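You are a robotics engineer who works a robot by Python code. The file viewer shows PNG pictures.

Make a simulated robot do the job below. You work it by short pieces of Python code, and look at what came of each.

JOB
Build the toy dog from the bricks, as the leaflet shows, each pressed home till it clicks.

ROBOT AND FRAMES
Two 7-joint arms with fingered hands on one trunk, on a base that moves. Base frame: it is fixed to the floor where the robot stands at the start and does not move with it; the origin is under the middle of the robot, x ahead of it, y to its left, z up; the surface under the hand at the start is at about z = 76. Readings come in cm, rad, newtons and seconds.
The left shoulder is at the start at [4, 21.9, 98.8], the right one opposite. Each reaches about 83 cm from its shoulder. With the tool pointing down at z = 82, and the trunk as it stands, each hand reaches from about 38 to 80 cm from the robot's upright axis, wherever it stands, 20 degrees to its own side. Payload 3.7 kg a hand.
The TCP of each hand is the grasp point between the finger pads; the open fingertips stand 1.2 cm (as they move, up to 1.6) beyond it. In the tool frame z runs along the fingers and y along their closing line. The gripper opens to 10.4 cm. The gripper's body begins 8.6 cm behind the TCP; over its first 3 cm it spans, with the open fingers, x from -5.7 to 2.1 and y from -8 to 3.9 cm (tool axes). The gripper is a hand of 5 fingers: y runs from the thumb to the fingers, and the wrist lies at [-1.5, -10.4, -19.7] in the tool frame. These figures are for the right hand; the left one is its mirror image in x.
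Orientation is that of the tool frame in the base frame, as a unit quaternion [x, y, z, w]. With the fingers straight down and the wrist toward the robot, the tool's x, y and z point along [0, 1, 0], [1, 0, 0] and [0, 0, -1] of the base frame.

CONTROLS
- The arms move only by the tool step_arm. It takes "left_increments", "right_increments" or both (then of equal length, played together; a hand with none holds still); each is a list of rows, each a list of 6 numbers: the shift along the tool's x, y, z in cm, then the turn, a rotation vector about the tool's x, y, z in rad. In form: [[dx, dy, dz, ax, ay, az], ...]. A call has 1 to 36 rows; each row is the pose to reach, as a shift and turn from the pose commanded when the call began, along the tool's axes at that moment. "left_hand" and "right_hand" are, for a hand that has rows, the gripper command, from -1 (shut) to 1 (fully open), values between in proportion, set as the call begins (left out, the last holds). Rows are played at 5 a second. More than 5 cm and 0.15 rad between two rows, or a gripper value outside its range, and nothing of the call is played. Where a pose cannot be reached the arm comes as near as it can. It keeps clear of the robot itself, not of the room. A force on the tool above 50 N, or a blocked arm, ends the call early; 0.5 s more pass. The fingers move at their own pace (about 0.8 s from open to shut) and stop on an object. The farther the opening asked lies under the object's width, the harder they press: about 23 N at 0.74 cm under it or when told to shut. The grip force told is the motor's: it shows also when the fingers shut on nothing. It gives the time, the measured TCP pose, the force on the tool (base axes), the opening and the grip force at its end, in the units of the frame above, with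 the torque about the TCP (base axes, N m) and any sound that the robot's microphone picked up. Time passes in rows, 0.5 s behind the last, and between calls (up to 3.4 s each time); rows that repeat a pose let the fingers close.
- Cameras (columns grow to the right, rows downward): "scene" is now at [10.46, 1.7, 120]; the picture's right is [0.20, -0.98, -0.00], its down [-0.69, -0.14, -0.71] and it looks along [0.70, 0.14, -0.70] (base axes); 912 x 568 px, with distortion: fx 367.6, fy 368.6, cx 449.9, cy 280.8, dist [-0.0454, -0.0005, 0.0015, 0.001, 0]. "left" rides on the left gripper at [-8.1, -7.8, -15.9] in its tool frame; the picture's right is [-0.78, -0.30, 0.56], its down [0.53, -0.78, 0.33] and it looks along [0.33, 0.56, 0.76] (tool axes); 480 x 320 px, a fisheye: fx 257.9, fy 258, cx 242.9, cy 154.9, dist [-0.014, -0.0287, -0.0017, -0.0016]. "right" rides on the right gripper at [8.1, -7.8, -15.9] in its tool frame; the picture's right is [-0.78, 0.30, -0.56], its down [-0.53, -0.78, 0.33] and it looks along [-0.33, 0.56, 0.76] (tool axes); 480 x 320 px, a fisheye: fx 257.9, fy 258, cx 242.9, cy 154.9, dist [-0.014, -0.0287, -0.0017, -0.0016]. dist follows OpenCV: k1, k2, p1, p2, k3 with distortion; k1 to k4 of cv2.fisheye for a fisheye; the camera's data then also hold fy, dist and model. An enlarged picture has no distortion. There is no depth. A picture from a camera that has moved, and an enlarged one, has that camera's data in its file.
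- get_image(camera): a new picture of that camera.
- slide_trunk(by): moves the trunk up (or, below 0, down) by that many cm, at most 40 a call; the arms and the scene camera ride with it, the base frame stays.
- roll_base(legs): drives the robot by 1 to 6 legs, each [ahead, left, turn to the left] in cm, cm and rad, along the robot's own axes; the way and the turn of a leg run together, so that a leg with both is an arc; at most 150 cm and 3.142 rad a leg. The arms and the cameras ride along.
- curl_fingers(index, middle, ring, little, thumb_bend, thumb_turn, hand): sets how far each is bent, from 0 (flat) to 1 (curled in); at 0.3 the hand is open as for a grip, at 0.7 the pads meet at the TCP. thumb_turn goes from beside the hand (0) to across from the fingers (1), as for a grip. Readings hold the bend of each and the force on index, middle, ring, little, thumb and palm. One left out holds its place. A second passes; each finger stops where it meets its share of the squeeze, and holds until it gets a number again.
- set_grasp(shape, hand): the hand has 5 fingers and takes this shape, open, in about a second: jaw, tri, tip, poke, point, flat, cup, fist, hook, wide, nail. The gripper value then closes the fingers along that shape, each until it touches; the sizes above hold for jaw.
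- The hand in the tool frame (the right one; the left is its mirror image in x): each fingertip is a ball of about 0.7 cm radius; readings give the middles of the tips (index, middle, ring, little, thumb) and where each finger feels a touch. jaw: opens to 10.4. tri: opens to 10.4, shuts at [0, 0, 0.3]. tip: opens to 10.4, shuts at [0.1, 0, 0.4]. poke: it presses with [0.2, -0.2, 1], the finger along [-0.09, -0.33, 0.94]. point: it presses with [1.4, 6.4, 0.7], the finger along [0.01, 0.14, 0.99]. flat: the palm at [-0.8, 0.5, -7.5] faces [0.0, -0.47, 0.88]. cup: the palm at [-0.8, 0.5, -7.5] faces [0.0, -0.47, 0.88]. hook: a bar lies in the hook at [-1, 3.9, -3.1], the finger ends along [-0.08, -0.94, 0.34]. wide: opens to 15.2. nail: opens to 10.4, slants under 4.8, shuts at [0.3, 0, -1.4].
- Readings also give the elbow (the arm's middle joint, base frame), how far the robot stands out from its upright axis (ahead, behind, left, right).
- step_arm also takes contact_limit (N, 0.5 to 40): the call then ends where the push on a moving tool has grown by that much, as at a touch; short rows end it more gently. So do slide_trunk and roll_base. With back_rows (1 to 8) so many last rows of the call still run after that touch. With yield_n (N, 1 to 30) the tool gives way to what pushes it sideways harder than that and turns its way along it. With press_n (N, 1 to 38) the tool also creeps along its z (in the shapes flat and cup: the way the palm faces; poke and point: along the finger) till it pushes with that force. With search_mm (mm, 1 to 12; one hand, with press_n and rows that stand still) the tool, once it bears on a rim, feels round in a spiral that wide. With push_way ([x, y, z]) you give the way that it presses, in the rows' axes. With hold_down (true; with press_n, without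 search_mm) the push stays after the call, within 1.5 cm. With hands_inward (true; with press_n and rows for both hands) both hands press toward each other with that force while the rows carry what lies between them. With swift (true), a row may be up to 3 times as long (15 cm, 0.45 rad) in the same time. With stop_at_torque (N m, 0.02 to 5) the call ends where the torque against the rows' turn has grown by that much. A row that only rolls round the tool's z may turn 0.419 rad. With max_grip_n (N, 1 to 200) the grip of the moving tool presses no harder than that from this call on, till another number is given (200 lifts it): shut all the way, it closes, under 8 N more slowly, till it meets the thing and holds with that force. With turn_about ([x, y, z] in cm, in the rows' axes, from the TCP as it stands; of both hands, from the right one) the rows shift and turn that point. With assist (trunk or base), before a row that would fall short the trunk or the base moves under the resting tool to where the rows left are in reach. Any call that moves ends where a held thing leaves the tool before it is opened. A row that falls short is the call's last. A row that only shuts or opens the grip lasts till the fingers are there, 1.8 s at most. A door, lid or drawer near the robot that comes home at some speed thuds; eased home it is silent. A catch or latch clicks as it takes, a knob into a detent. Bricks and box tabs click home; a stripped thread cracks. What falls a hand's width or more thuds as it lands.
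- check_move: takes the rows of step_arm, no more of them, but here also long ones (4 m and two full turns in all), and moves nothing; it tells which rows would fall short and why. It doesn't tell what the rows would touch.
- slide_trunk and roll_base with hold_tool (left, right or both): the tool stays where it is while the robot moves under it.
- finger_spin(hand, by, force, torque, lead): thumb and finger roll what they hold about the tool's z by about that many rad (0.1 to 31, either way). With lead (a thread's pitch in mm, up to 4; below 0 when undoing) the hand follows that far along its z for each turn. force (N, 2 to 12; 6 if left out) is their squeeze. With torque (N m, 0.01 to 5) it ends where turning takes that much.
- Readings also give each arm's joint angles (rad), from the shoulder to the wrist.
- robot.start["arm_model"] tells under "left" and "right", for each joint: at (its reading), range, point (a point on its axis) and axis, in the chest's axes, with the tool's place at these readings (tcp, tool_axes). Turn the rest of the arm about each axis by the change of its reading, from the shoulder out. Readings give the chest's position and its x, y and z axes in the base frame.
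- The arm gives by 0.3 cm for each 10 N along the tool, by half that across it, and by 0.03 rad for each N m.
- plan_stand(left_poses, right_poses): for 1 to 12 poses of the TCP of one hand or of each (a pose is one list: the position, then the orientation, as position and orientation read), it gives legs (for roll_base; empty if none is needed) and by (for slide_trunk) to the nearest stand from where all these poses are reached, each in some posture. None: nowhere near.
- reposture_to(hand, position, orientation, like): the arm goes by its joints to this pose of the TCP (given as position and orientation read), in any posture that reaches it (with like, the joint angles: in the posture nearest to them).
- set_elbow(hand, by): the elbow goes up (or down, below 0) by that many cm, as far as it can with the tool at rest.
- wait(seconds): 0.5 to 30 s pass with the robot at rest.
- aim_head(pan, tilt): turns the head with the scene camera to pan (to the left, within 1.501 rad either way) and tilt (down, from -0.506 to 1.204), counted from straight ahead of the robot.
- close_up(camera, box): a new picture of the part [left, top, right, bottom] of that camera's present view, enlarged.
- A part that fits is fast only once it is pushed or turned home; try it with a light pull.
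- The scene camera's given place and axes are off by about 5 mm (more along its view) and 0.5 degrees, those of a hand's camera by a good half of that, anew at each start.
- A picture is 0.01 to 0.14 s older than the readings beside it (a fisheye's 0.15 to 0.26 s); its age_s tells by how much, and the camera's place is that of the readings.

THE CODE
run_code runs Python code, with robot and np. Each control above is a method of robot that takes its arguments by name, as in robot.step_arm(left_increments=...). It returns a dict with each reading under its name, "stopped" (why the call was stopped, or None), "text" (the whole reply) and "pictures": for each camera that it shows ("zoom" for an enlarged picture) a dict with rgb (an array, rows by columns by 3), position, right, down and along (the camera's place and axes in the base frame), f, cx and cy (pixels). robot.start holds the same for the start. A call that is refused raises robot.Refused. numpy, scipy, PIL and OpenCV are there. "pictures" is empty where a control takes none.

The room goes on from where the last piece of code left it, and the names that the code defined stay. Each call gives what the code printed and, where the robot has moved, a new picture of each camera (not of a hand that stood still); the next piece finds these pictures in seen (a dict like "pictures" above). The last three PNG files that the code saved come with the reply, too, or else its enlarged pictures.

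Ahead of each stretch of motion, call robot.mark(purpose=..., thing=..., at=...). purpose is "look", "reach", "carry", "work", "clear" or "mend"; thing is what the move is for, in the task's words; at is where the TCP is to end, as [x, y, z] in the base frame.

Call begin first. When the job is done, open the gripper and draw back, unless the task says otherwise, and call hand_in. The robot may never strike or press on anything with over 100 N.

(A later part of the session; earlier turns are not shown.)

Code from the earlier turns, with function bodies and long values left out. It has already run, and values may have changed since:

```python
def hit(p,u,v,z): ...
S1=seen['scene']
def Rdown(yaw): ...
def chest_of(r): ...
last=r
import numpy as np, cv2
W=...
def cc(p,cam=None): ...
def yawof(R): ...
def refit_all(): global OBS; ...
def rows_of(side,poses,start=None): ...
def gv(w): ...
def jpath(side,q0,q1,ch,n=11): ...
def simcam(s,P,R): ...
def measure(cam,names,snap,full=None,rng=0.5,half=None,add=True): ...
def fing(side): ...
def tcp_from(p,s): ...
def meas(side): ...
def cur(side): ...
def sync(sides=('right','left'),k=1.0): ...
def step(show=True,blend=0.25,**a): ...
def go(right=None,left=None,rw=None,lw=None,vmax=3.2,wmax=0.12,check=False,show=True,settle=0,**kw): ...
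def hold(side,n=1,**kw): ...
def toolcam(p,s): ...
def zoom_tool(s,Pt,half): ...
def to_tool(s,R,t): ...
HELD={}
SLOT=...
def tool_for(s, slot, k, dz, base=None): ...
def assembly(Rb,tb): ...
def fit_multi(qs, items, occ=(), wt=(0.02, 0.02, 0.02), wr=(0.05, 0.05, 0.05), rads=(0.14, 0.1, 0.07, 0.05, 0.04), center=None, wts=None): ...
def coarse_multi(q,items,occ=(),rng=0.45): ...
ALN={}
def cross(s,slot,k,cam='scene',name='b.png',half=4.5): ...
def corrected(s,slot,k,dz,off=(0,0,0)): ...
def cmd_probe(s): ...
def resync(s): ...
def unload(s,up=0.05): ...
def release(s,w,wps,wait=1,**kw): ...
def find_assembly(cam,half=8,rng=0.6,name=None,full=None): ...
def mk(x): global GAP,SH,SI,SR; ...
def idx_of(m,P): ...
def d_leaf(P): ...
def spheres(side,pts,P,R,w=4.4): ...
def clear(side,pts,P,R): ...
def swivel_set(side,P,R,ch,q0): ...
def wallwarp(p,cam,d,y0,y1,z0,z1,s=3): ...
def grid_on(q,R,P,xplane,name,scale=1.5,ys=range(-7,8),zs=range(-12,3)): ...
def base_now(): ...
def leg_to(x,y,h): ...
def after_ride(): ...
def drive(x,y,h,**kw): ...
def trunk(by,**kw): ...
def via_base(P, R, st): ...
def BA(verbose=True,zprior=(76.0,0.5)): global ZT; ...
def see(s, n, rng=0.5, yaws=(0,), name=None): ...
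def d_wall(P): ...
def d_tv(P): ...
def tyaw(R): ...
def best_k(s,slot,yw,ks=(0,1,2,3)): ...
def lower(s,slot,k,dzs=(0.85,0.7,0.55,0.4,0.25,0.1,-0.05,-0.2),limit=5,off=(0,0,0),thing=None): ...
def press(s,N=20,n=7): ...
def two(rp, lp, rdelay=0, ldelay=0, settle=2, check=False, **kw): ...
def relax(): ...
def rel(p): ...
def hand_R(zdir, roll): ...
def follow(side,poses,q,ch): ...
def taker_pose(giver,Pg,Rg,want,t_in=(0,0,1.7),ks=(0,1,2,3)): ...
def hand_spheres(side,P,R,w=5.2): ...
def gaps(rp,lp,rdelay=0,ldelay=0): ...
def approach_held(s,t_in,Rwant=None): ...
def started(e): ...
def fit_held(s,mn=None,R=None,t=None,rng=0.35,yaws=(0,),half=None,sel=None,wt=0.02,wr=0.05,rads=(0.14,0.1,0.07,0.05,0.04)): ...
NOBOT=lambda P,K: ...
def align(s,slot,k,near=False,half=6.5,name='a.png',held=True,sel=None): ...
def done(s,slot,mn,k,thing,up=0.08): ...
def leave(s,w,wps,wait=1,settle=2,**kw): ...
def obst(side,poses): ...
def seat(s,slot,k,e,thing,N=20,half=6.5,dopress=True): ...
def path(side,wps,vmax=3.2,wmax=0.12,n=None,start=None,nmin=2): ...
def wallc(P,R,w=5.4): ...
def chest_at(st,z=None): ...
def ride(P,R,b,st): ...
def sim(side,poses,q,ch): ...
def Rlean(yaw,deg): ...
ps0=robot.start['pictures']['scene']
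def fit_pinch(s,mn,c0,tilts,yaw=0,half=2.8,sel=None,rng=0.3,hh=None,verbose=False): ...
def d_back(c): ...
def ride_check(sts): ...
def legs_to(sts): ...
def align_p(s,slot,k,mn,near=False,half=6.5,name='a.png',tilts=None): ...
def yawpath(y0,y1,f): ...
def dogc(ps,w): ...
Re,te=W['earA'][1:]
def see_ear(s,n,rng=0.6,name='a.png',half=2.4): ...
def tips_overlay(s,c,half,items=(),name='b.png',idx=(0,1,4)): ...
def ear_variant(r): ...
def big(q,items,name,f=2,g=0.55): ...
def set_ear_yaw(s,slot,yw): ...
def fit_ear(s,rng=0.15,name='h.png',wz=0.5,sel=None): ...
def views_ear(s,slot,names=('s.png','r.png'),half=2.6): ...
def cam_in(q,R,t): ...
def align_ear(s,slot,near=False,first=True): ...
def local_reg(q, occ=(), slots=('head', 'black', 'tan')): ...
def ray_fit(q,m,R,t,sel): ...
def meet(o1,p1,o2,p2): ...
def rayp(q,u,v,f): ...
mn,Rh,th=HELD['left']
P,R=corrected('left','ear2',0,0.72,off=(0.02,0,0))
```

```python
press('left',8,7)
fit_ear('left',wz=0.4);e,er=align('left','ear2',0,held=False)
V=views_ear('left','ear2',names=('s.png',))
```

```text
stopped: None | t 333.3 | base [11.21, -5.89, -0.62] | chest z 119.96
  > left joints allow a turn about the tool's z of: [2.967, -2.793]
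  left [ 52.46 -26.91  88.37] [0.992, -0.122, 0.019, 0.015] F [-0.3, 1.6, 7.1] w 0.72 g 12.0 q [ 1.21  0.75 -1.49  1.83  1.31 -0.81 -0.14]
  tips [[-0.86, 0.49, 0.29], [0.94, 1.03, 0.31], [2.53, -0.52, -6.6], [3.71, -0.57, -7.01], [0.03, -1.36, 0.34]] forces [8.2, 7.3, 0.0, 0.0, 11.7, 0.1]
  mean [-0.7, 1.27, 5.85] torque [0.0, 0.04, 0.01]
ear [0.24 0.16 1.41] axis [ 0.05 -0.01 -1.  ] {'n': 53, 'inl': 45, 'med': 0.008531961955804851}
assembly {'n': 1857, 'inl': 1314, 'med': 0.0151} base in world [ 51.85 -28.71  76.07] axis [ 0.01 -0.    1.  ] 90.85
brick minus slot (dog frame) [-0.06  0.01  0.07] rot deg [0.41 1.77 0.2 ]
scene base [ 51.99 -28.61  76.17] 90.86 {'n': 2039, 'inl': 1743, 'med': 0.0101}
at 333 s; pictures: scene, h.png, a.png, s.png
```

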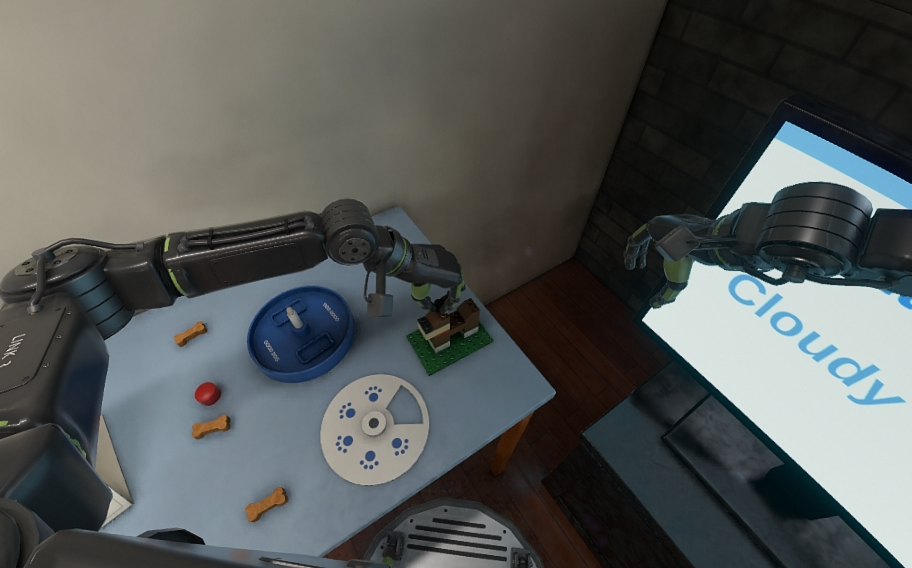

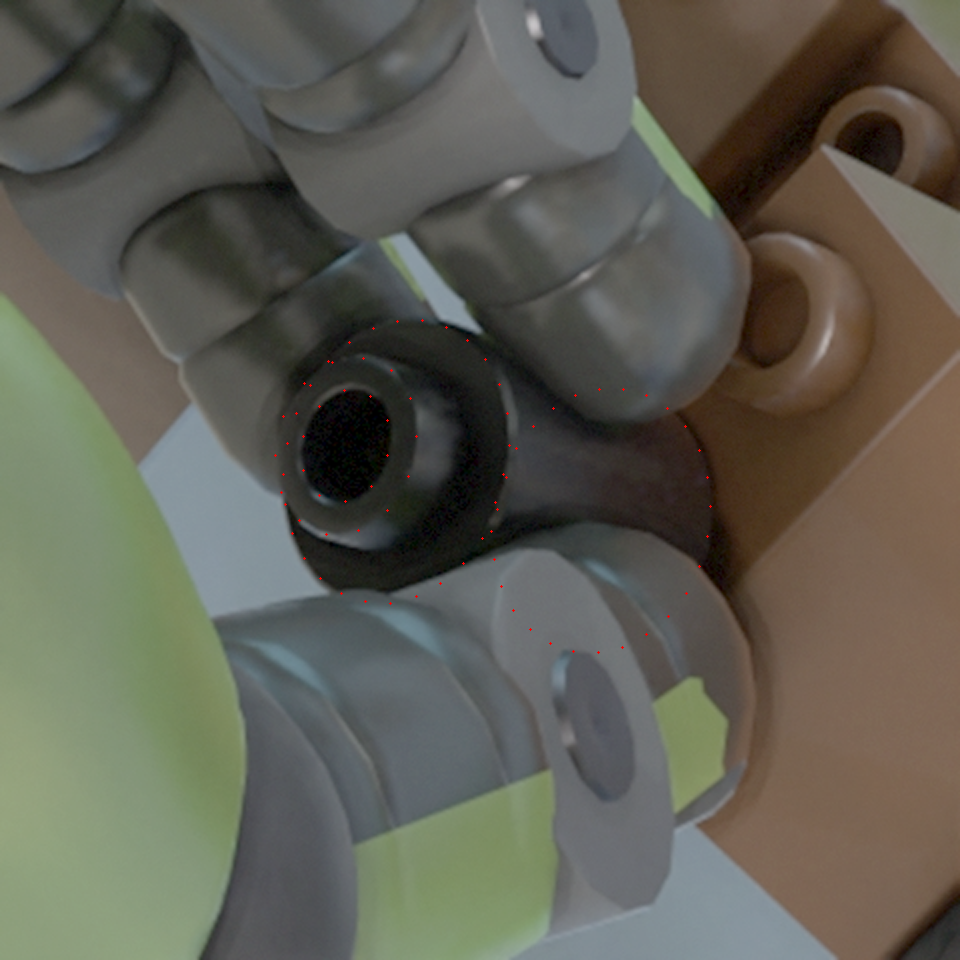

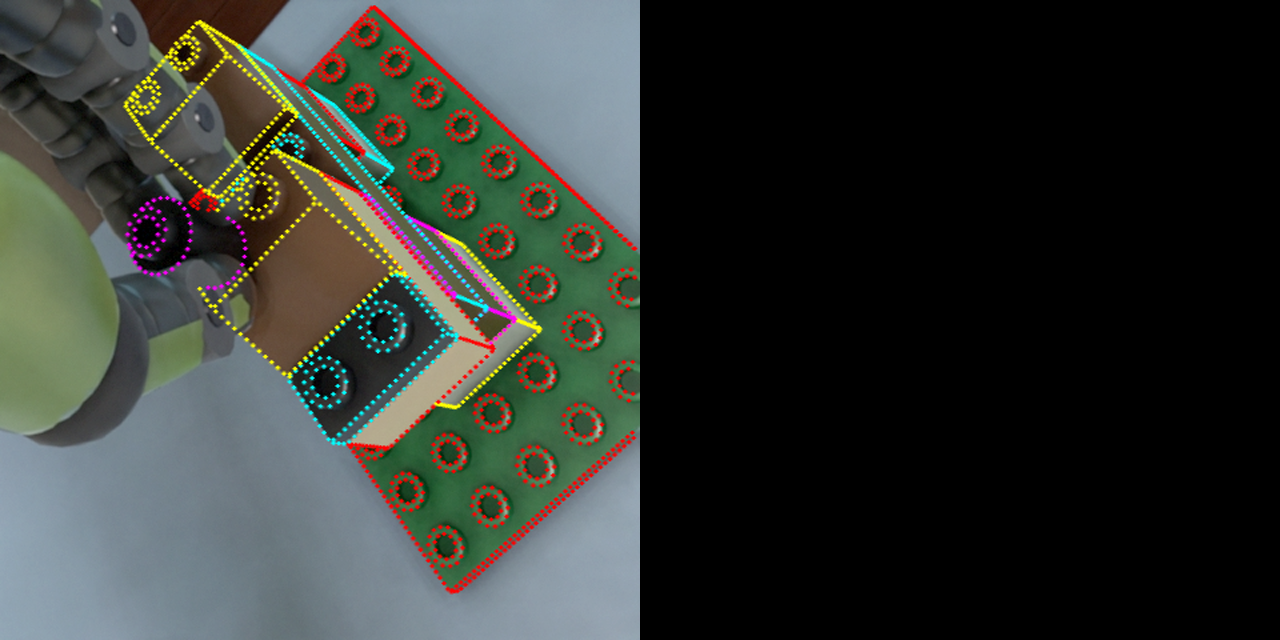

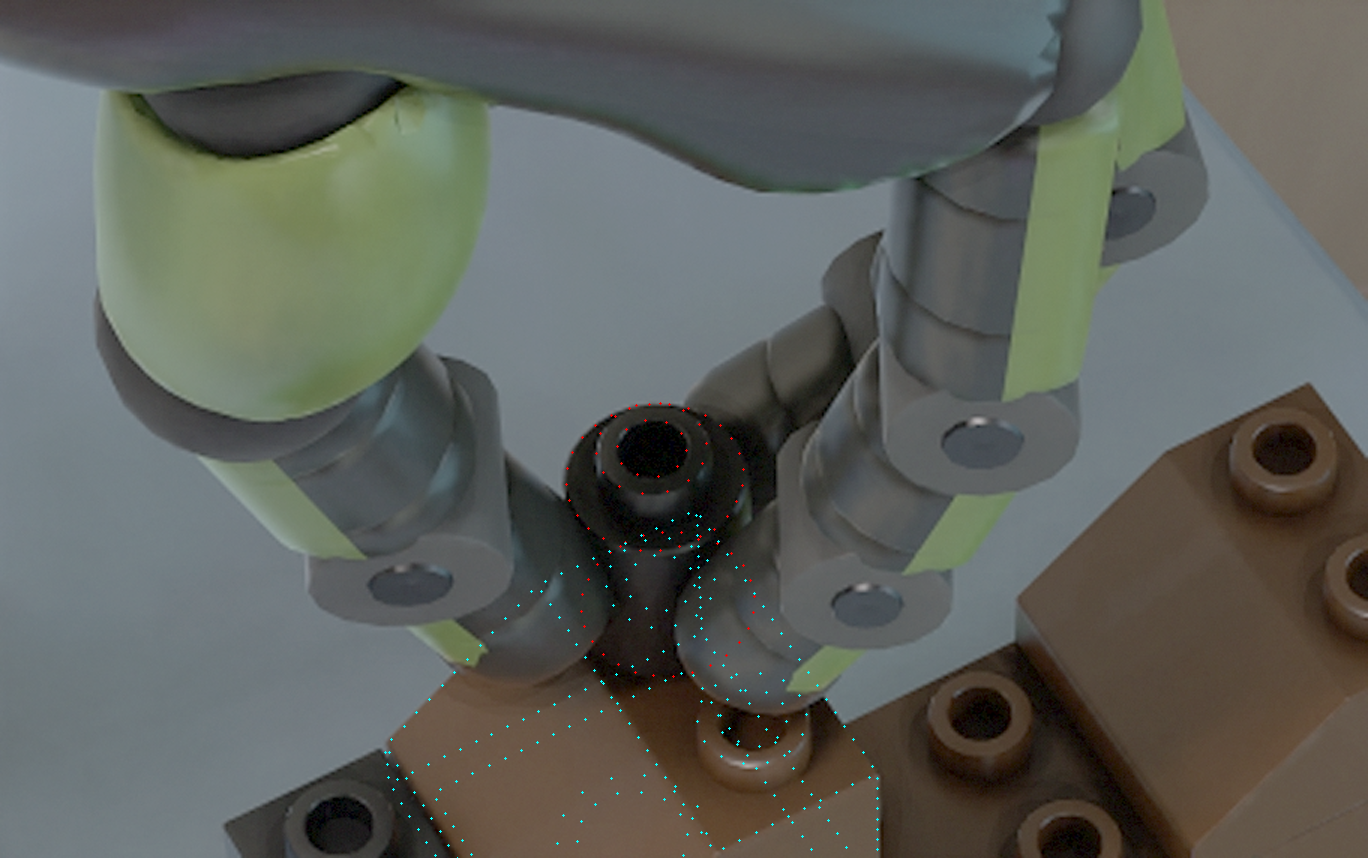

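```python
print([l for l in last['text'].split('\n') if 'touch' in l or 'heard' in l])
print(last.get('left_touch'))
tb,Rb=ALN['left'];Pc,Rc=cur('left');RbT,tbT=Rc.inv()*Rb,Rc.inv().apply(tb-Pc)
for n,i in(('index',0),('middle',1),('thumb',4)):
    c=np.array(last['left_fingertips'][i])+[0.1,0.15,0];print(n,RbT.inv().apply(c-tbT)-np.array(SLOT['ear2']))
print('near stud at',np.array(SLOT['ear1'])-SLOT['ear2'])
```

```text
['left_touch: [[-0.77, 0.46, 0.83], [0.73, 0.59, 0.31], -, -, [0.14, -0.8, 0.28]]']
[[-0.77, 0.46, 0.83], [0.73, 0.59, 0.31], None, None, [0.14, -0.8, 0.28]]
index [-0.23  1.14  1.15]
middle [-1.21 -0.46  1.23]
thumb [ 1.33 -0.19  1.1 ]
near stud at [0.  1.6 0. ]
at 333 s; pictures: none, as the robot has not moved
```

```python
press('left',17,7);print(last['left_touch'])
fit_ear('left',wz=0.4);e,er=align('left','ear2',0,held=False)
V=views_ear('left','ear2',names=('s.png',))
```

```text
stopped: None | t 335.0 | base [11.21, -5.89, -0.62] | chest z 119.75
  > left joints allow a turn about the tool's z of: [2.967, -2.793]
  left [ 52.31 -27.08  88.27] [0.992, -0.12, 0.019, 0.019] F [-1.2, 3.6, 17.3] w 0.74 g 11.9 q [ 1.2   0.75 -1.49  1.83  1.32 -0.8  -0.14]
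  tips [[-0.86, 0.41, 0.25], [0.94, 1.03, 0.31], [2.53, -0.52, -6.6], [3.71, -0.57, -7.01], [0.03, -1.43, 0.34]] forces [20.5, 6.7, 0.0, 0.0, 13.3, 0.0]
  mean [-1.82, 3.23, 15.11] torque [0.05, 0.19, 0.01]
[[-0.99, 0.42, 0.81], [0.7, 0.62, 0.31], None, None, [0.18, -0.95, 0.28]]
ear [0.34 0.13 1.41] axis [ 0.02 -0.02 -1.  ] {'n': 56, 'inl': 47, 'med': 0.010947283293350953}
assembly {'n': 1858, 'inl': 1292, 'med': 0.0151} base in world [ 51.83 -28.84  76.05] axis [0.01 0.   1.  ] 91.09
brick minus slot (dog frame) [-0.14  0.01 -0.  ] rot deg [-0.7   3.01  0.16]
scene base [ 52.   -28.61  76.18] 90.86 {'n': 2051, 'inl': 1743, 'med': 0.01}
at 335 s; pictures: scene, h.png, a.png, s.png
```

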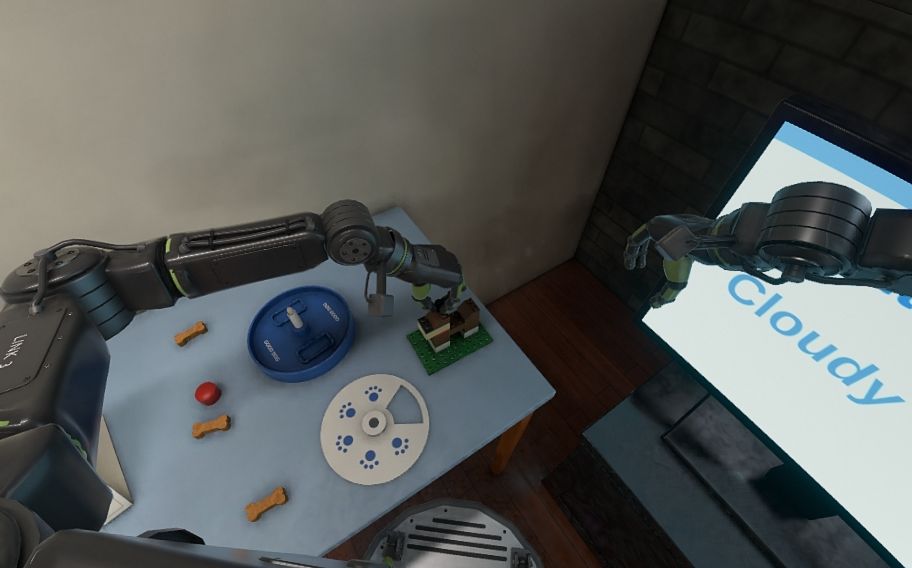

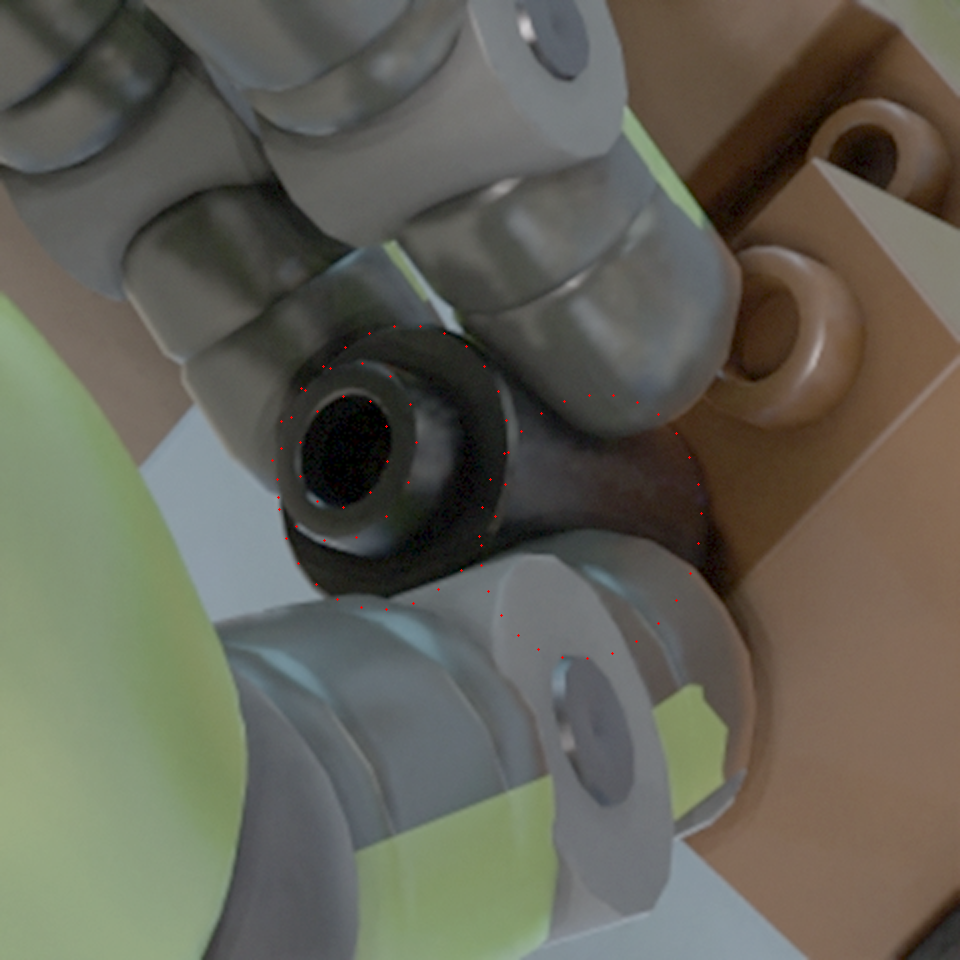

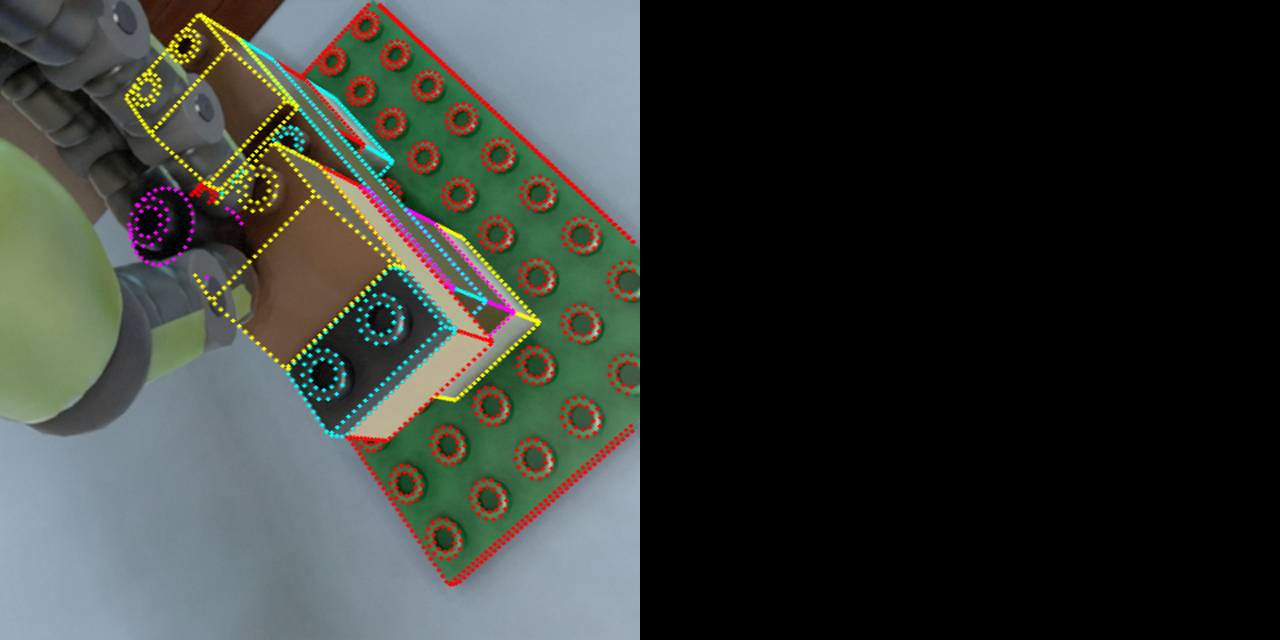

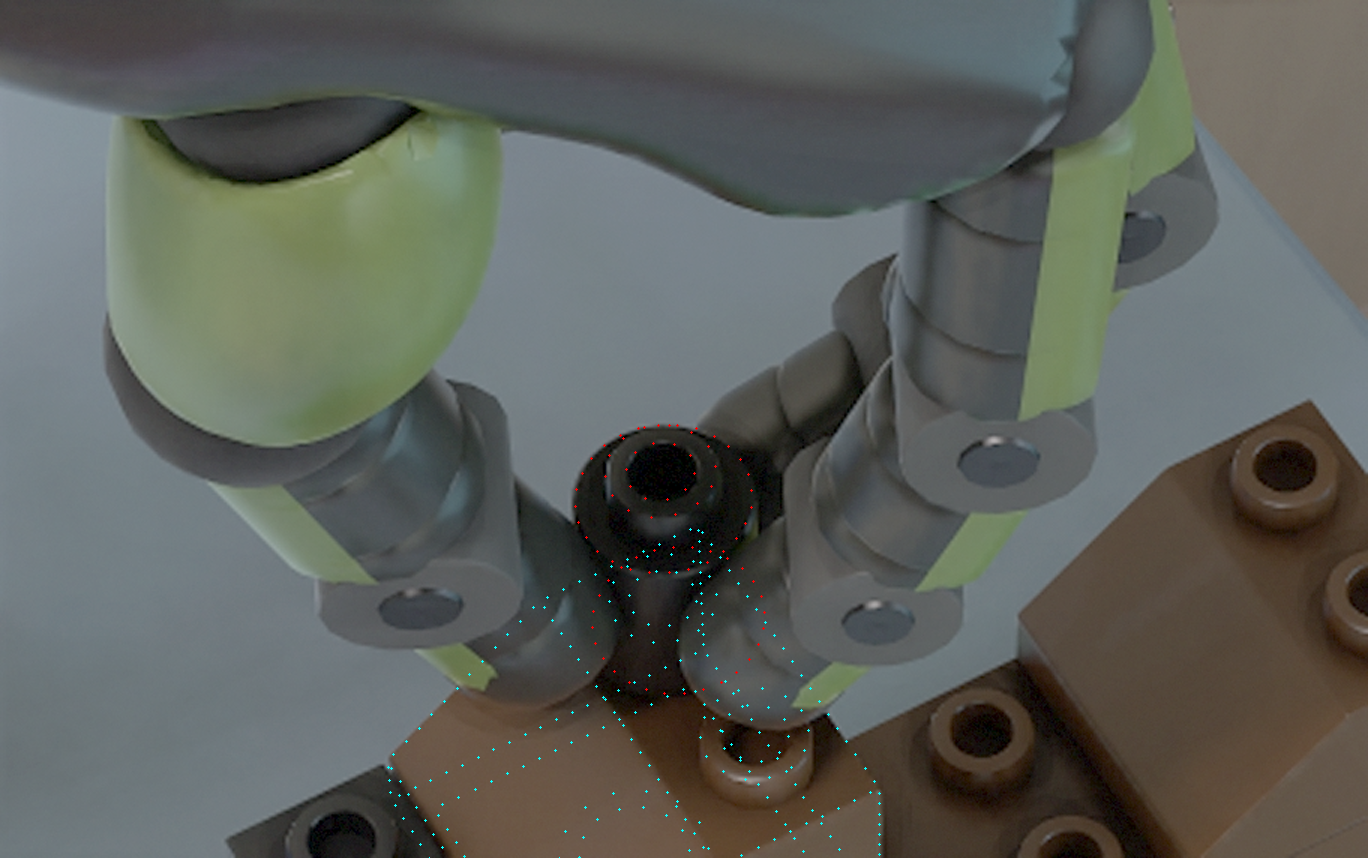

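```python
robot.mark(purpose='mend',thing='black round brick (first ear)',at=(meas('left')[0]+[0,0,0.55]).tolist())
unload('left',0.15)
P0,R0=cur('left');tb,Rb=ALN['left']
Rn=Rdown(np.radians(-96));Pn=tb+Rb.apply(SLOT['ear2'])-Rn.apply([0.15,0.15,1.85]);print(P0,Pn)
rows=[[0]*6]*2+rows_of('left',path('left',[(Pn,Rn)],vmax=0.3,wmax=0.07));step(left_increments=rows+[rows[-1]]*3,left_hand=gv(2.3));fing('left')
Pc,Rc=cur('left');HELD['left']=('ear',Rc.inv()*Rb,Rc.inv().apply(tb+Rb.apply(np.array(SLOT['ear2'])+[0,0,0.08])-Pc))
fit_ear('left',rng=0.3,wz=0.4);e,er=align('left','ear2',0,held=False)
V=views_ear('left','ear2',names=('s.png',))
```

```text
stopped: None | t 335.8 | base [11.22, -5.89, -0.62] | chest z 119.73
  > left joints allow a turn about the tool's z of: [2.967, -2.793]
  left [ 52.5  -26.96  88.25] [0.992, -0.123, 0.021, 0.013] F [-0.7, 0.2, 0.6] w 0.75 g 12.0 q [ 1.21  0.75 -1.49  1.84  1.31 -0.81 -0.14]
[ 52.46 -26.94  88.38] [ 52.52 -27.04  88.73]
stopped: None | t 338.4 | base [11.21, -5.89, -0.62] | chest z 119.74
  > left joints allow a turn about the tool's z of: [2.967, -2.793]
  left [ 52.62 -27.06  88.76] [0.999, -0.053, 0.0, -0.003] F [-0.3, 0.4, 0.9] w 2.44 g 0.1 q [ 1.21  0.74 -1.48  1.85  1.23 -0.86  0.07]
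  tips [[-0.85, 1.87, 0.52], [0.9, 1.89, 0.44], [2.52, -0.65, -5.5], [3.7, -0.77, -6.23], [-0.01, -1.97, 0.35]] forces [0.0, 0.1, 0.1, 0.1, 0.1, 0.0]
ear [0.24 0.13 1.74] axis [ 0.03 -0.04 -1.  ] {'n': 60, 'inl': 54, 'med': 0.008678353103838715}
assembly {'n': 1887, 'inl': 1329, 'med': 0.0149} base in world [ 51.99 -28.85  76.11] axis [0.   0.01 1.  ] 90.8
brick minus slot (dog frame) [-0.01  0.04  0.05] rot deg [1.73 1.84 0.29]
scene base [ 52.05 -28.64  76.22] 90.76 {'n': 2083, 'inl': 1762, 'med': 0.0096}
at 338 s; pictures: scene, left, h.png, a.png, s.png
```

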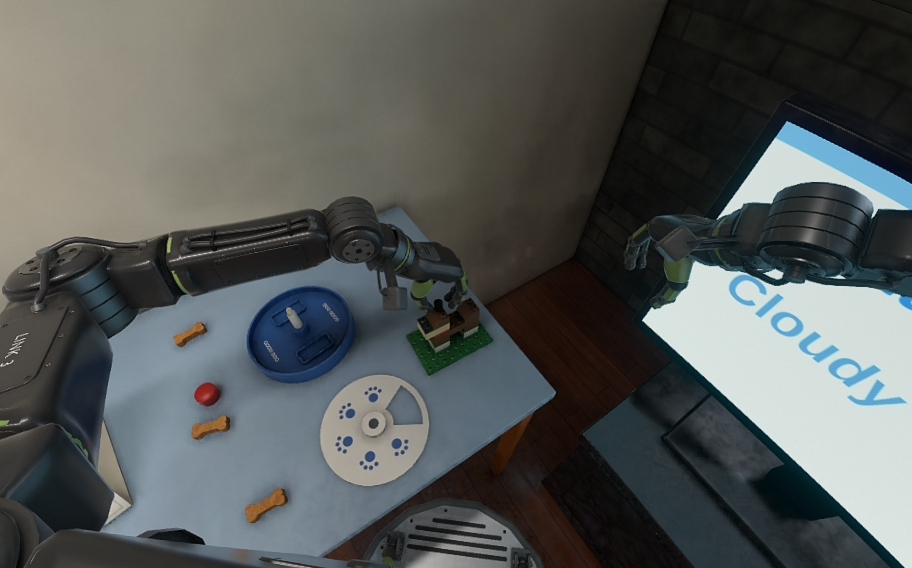

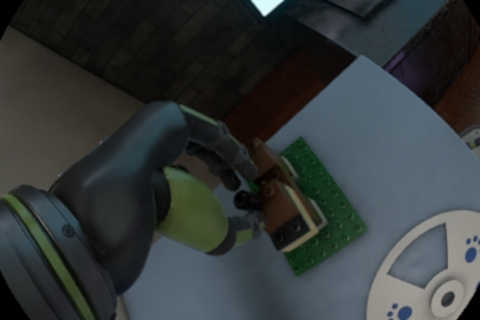

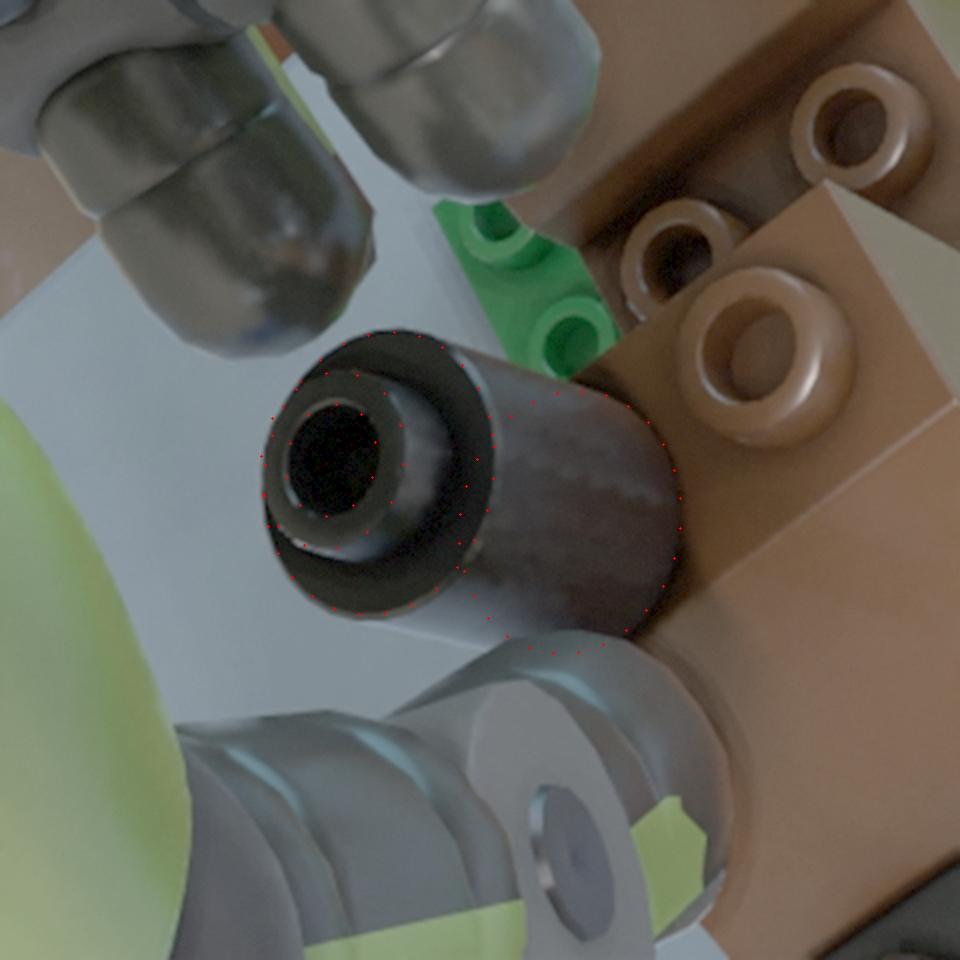

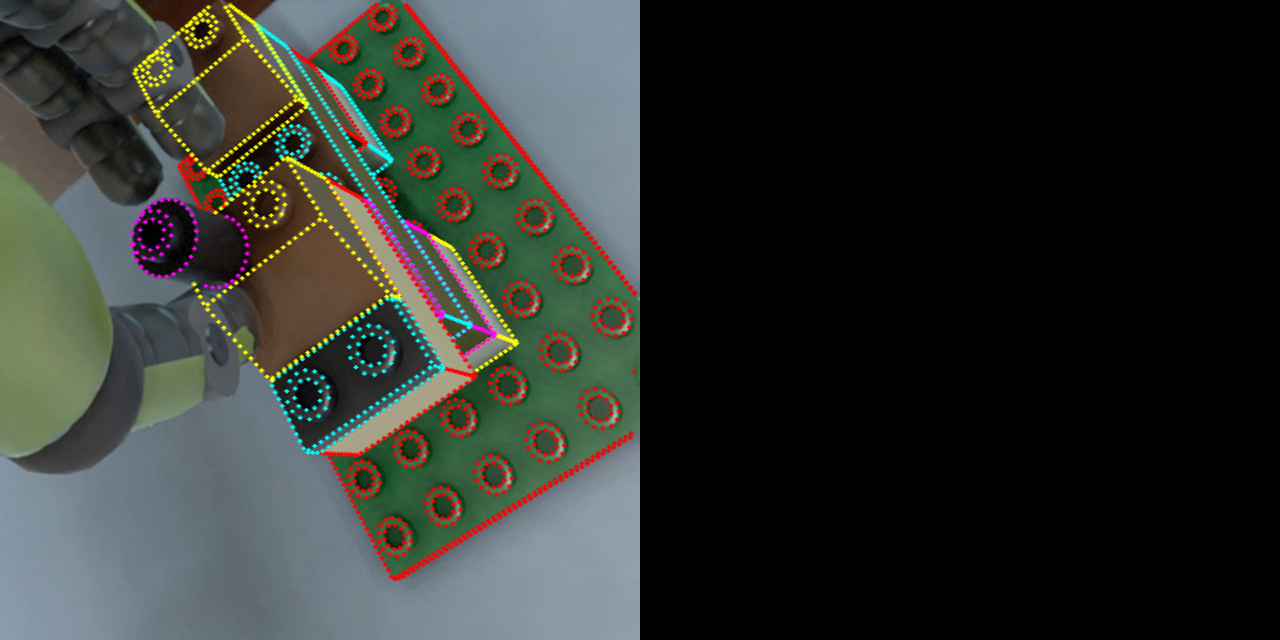

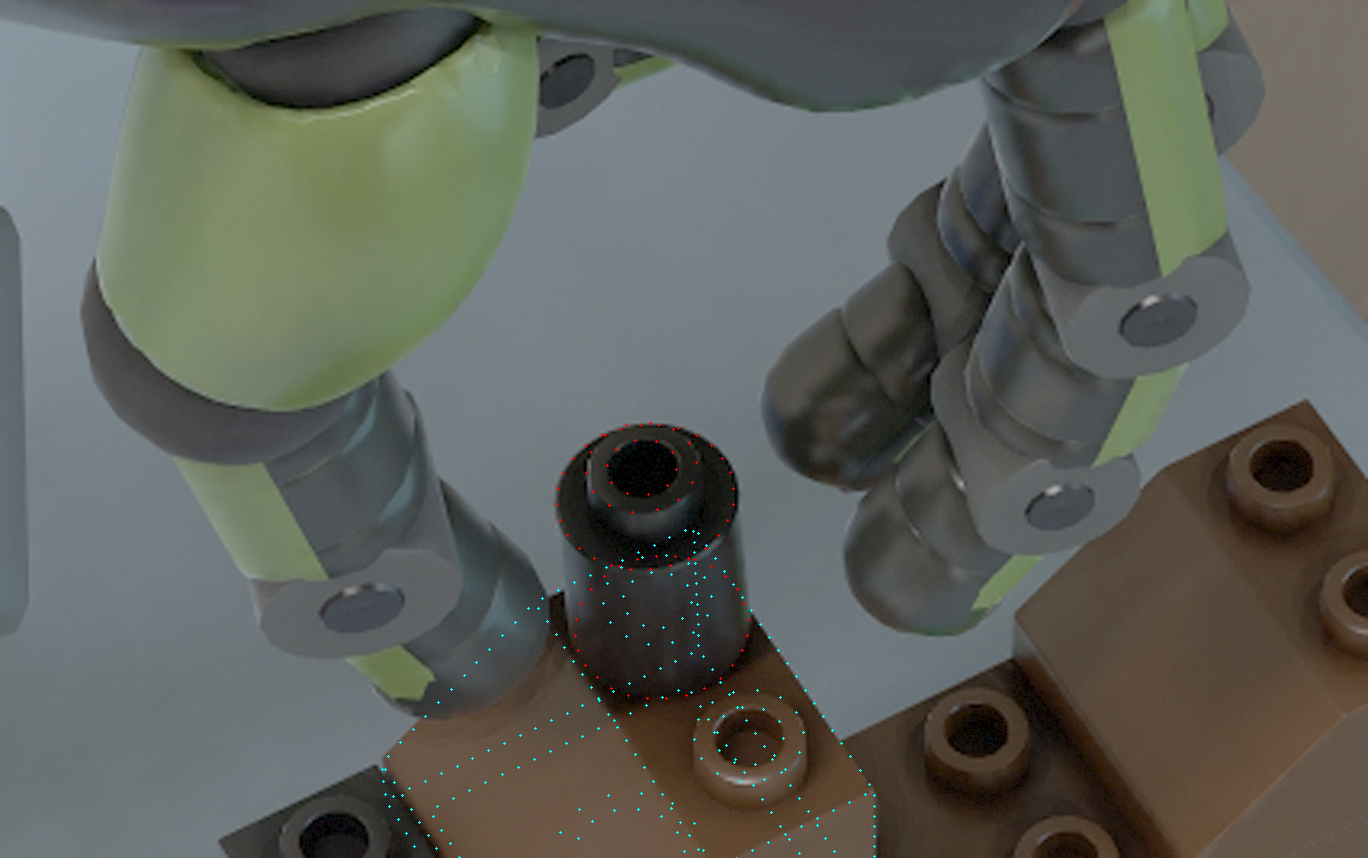

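```python
step(left_increments=[[0.08,-0.06,-0.06,0,0,0]]*6,left_hand=-1,max_grip_n=12);fing('left');print(last['left_touch'])
robot.mark(purpose='work',thing='black round brick (first ear)',at=(meas('left')[0]-[0,0,0.1]).tolist())
press('left',9,7);print(last['left_touch'])
mn,Rh,th=HELD['left'];HELD['left']=(mn,Rh,np.array([0.16,0.15,1.78]))
fit_ear('left',rng=0.25,wz=0.4);e,er=align('left','ear2',0,held=False)
V=views_ear('left','ear2',names=('s.png',))
```

```text
stopped: None | t 340.1 | base [11.21, -5.89, -0.62] | chest z 119.74
  > left joints allow a turn about the tool's z of: [2.967, -2.793]
  left [ 52.5  -26.93  88.85] [0.999, -0.053, 0.0, -0.003] F [0.0, -0.6, 0.8] w 0.58 g 8.6 q [ 1.21  0.74 -1.47  1.85  1.23 -0.86  0.07]
  tips [[-0.89, 0.59, 0.4], [0.86, 1.14, 0.47], [2.51, -0.74, -6.22], [3.55, -0.66, -6.59], [0.09, -1.31, 0.24]] forces [2.7, 5.9, 0.0, 0.1, 7.2, 0.1]
[[-0.44, 0.39, 0.36], [0.69, 0.71, 0.38], None, None, [0.09, -0.75, 0.3]]
stopped: None | t 341.6 | base [11.21, -5.89, -0.62] | chest z 119.79
  > left joints allow a turn about the tool's z of: [2.967, -2.793]
  > heard: click
  left [ 52.58 -27.01  88.66] [0.999, -0.053, 0.0, -0.002] F [-2.1, 3.1, 8.6] w 0.69 g 12.7 q [ 1.2   0.74 -1.47  1.85  1.23 -0.85  0.07]
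  tips [[-0.84, 0.48, 0.32], [0.95, 1.0, 0.41], [2.55, -0.47, -6.48], [3.71, -0.53, -7.08], [0.09, -1.31, 0.24]] forces [4.8, 9.0, 0.1, 0.1, 13.3, 0.1]
  mean [-1.17, 1.73, 6.94] torque [0.0, -0.01, -0.02]
[[-0.4, 0.27, 0.31], [0.67, 0.66, 0.4], None, None, [0.23, -0.88, 0.3]]
ear [0.24 0.19 1.59] axis [ 0.06  0.01 -1.  ] {'n': 39, 'inl': 27, 'med': 0.010818974015132201}
assembly {'n': 1857, 'inl': 1307, 'med': 0.0152} base in world [ 52.07 -28.77  76.15] axis [ 0.01 -0.    1.  ] 91.3
brick minus slot (dog frame) [-0.04  0.12  0.09] rot deg [ 2.71 -1.25 -0.18]
scene base [ 52.15 -28.68  76.17] 91.21 {'n': 2069, 'inl': 1743, 'med': 0.0102}
at 342 s; pictures: scene, left, h.png, a.png, s.png
```

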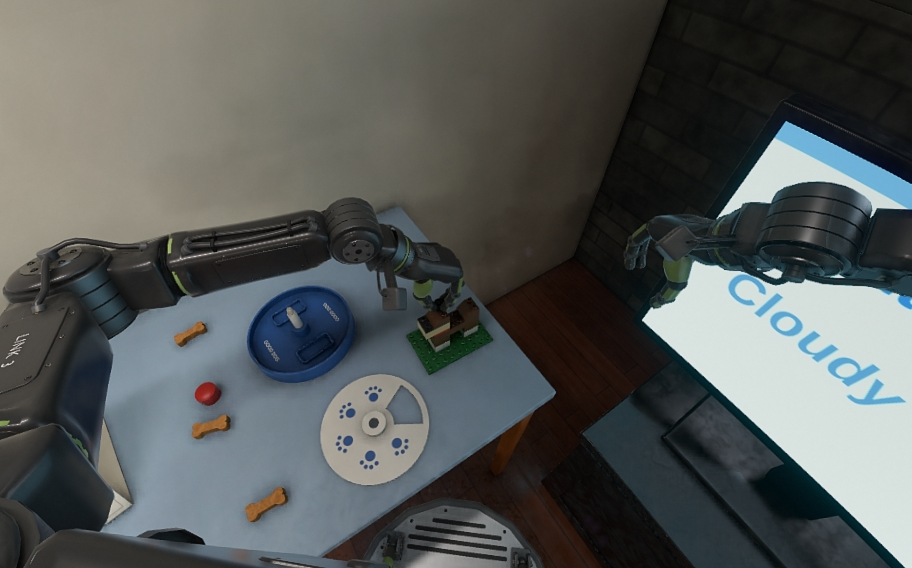

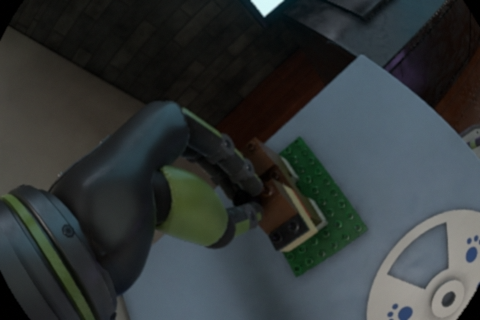

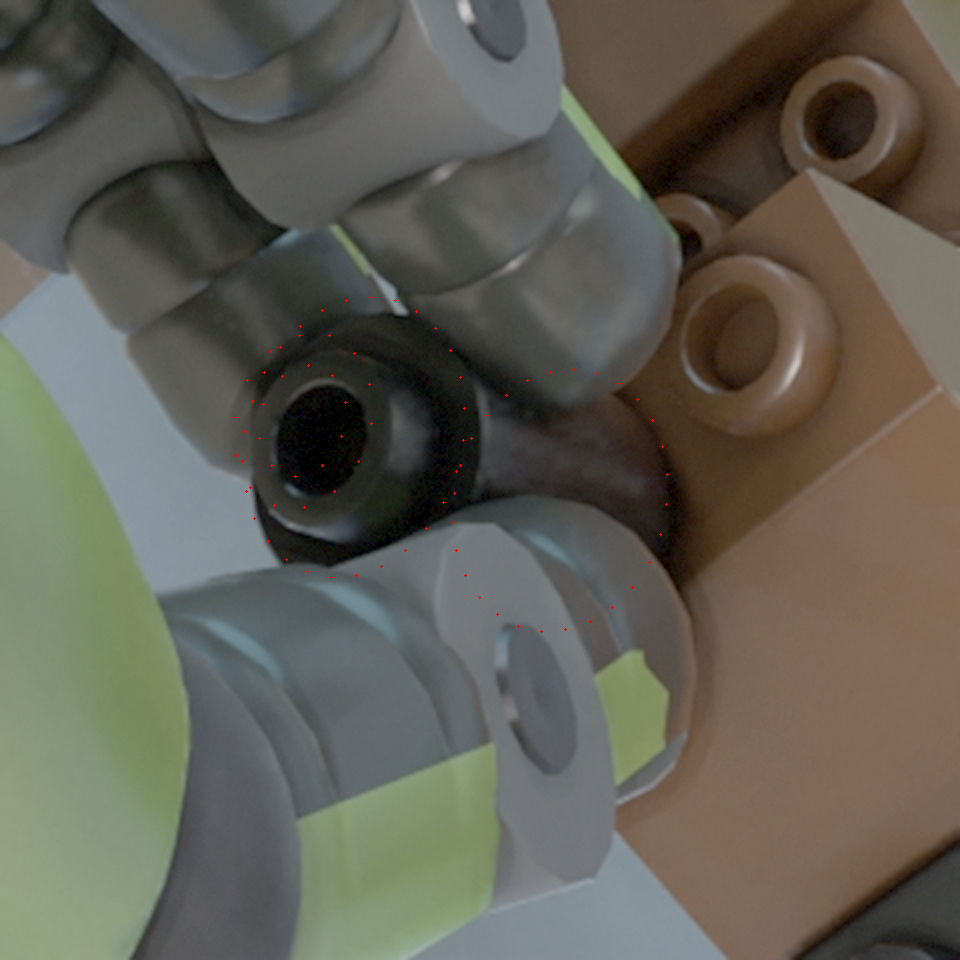

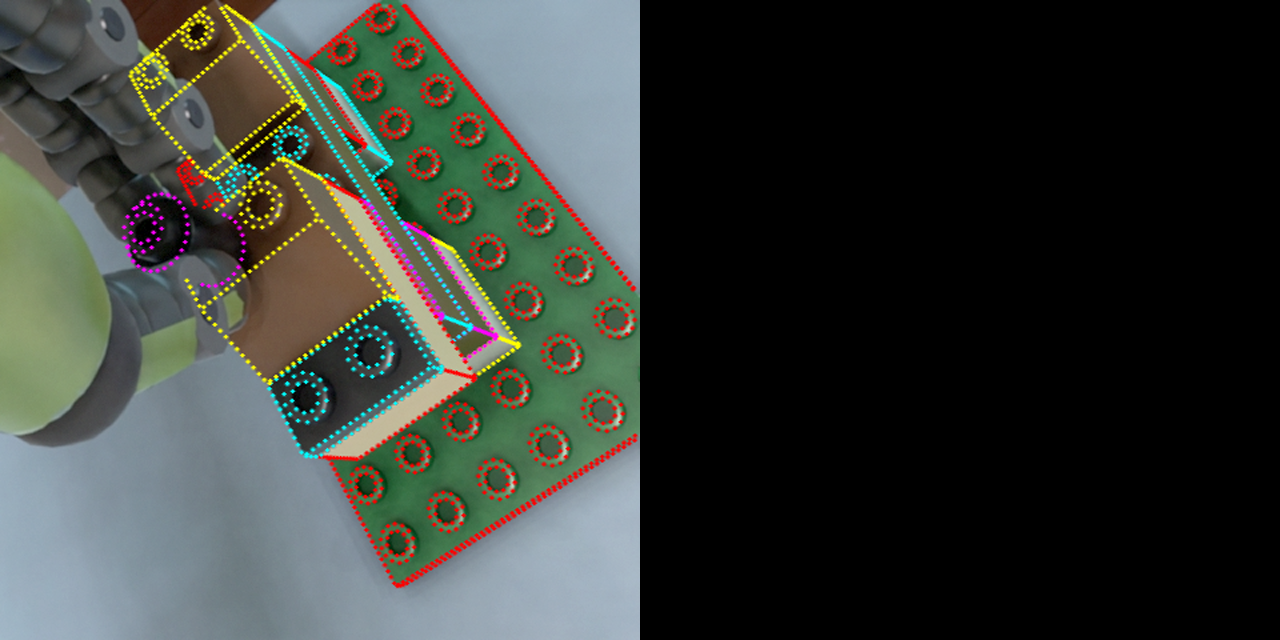

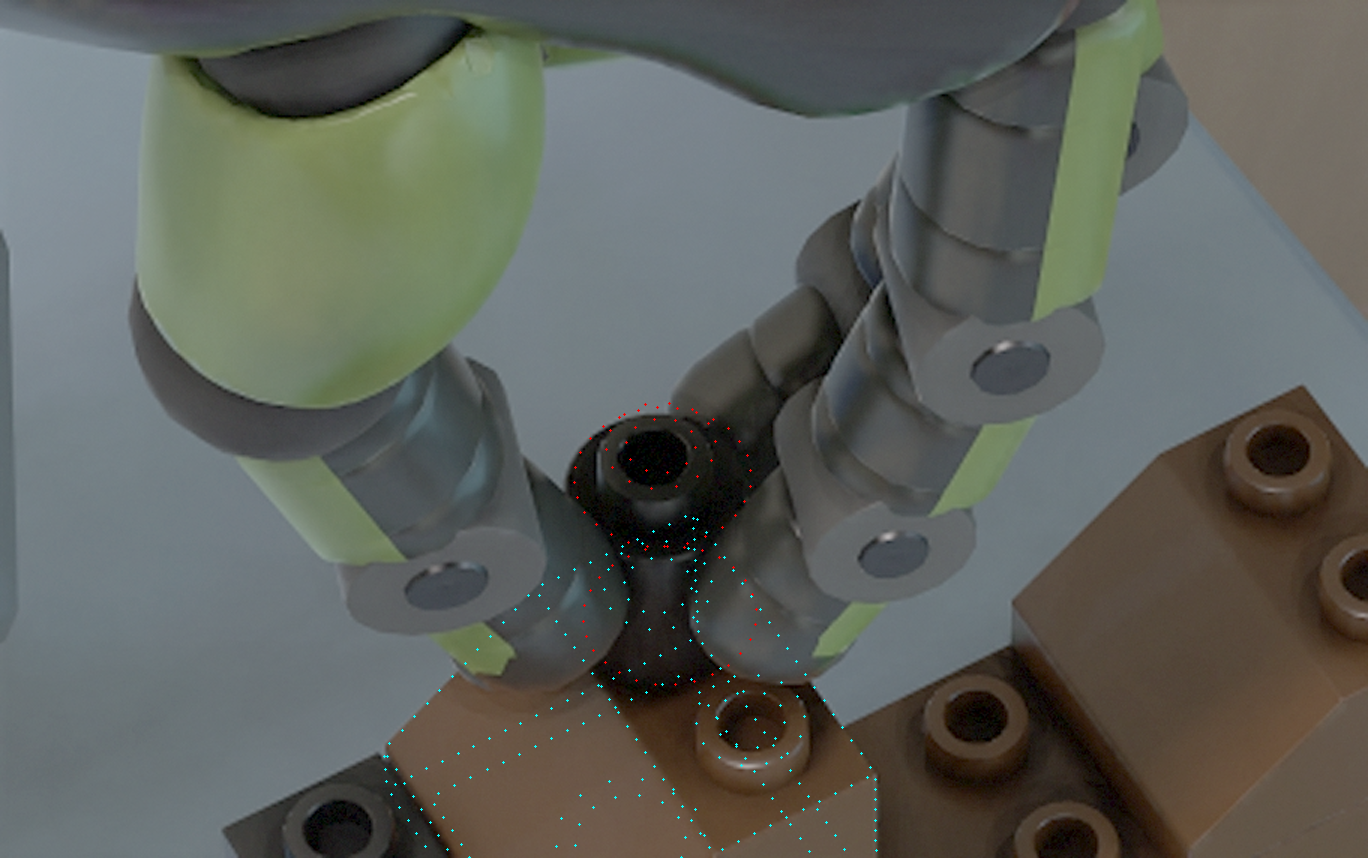

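```python
teB=hit(ps0,135,322,76.08+1.1);print(teB, hit(S1,437,285,76.08+1.1))
teB[2]=76.08;W['earB']=('ear',Re,teB.copy())
q0=np.array(last['left_joint angles']);ch=chest_of(last);P0,R0=cur('left');y0=tyaw(R0);Rb,tb=W['base'][1:]
def planB(yp):
    Rp=Rdown(np.radians(yp));Pg=teB+[0,0,1.55];y1=np.radians(yp)
    out=[(P0+[0,0,3],R0),(np.array([50,-8,93.]),yawpath(y0,y1,0.15)),(np.array([44,22,92.]),yawpath(y0,y1,0.55)),(Pg+[0.5,-8,8],yawpath(y0,y1,0.95)),(Pg+[0,0,3.6],Rp)]
    Rt=Rdown(np.radians(-106));Pt=tb+Rb.apply(SLOT['ear1'])+[0,0,1.55];y2=np.radians(-106)
    back=[(Pg+[0,-1,5],Rp),(np.array([42,26,90.]),yawpath(y1,y2,0.4)),(np.array([49,-8,93.]),yawpath(y1,y2,0.85)),(Pt+[0,1,3.6],Rt),(Pt+[0,0,2.9],Rt)]
    return Rp,Pg,out,back,Pt,Rt
for yp in(-50,-35,-15,5,25):
    Rp,Pg,out,back,Pt,Rt=planB(yp)
    ps=path('left',out+[(Pg,Rp)]);q1,o,el=sim('left',ps,q0,ch);print(yp,len(ps),o,el,q1.round(2))
    ps=path('left',back+[(Pt,Rt)],start=(Pg,Rp));q2,o,el=sim('left',ps,q1,ch);print('    back',len(ps),o,el,q2.round(2))
```

```text
[34.82 56.51 77.18] [35.38 56.34 77.18]
-50 31 {'spindle': 15.9, 'leaf': 5.2, 'wall': 27.2, 'tv': 35.6, 'margin': 0.0, 'err': 0.59, 'dq': np.float64(0.32)} [ 24.  40. 112.] [ 1.88  2.37 -2.57  0.5   2.7  -1.45 -2.36]
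    back 31 {'spindle': 16.9, 'leaf': 6.1, 'wall': 28.0, 'tv': 35.3, 'margin': 0.0, 'err': 3.59, 'dq': np.float64(0.65)} [ 57.   8. 130.] [-1.15  2.57  0.65  1.94  1.91 -0.13 -0.26]
-35 31 {'spindle': 15.9, 'leaf': 5.0, 'wall': 27.2, 'tv': 35.6, 'margin': 0.0, 'err': 0.78, 'dq': np.float64(0.95)} [ 21.  40. 114.] [ 1.75  2.44 -2.57  0.72 -0.25  1.22  0.95]
    back 31 {'spindle': 16.9, 'leaf': 5.7, 'wall': 28.0, 'tv': 35.3, 'margin': 0.0, 'err': 3.6, 'dq': np.float64(1.23)} [ 57.   8. 130.] [-1.15  2.57  0.65  1.94 -1.23  0.13  2.88]
-15 31 {'spindle': 15.9, 'leaf': 4.4, 'wall': 27.2, 'tv': 35.6, 'margin': 0.0, 'err': 1.56, 'dq': np.float64(1.27)} [ 18.  40. 117.] [ 1.61  2.52 -2.57  0.98 -0.06  0.9   1.11]
    back 31 {'spindle': 16.9, 'leaf': 5.2, 'wall': 28.0, 'tv': 35.3, 'margin': 0.0, 'err': 3.6, 'dq': np.float64(1.34)} [ 57.   8. 130.] [-1.15  2.57  0.65  1.94 -1.23  0.13  2.88]
5 31 {'spindle': 15.9, 'leaf': 4.2, 'wall': 27.2, 'tv': 35.6, 'margin': 0.0, 'err': 2.35, 'dq': np.float64(0.97)} [ 17.  40. 120.] [ 1.51  2.57 -2.57  1.2   0.13  0.58  1.24]
    back 31 {'spindle': 16.9, 'leaf': 5.1, 'wall': 28.0, 'tv': 35.3, 'margin': 0.0, 'err': 3.6, 'dq': np.float64(1.34)} [ 57.   8. 130.] [-1.15  2.57  0.65  1.94 -1.23  0.13  2.88]
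25 31 {'spindle': 15.9, 'leaf': 4.2, 'wall': 27.2, 'tv': 35.6, 'margin': 0.0, 'err': 3.19, 'dq': np.float64(1.3)} [ 17.  40. 123.] [ 1.39  2.57 -2.57  1.56 -1.3  -0.13  3.  ]
    back 31 {'spindle': 16.9, 'leaf': 5.1, 'wall': 27.9, 'tv': 35.3, 'margin': 0.0, 'err': 3.77, 'dq': np.float64(1.57)} [ 57.   8. 130.] [-1.15  2.57  0.65  1.94  1.91 -0.13 -0.26]
at 342 s; pictures: none, as the robot has not moved
```

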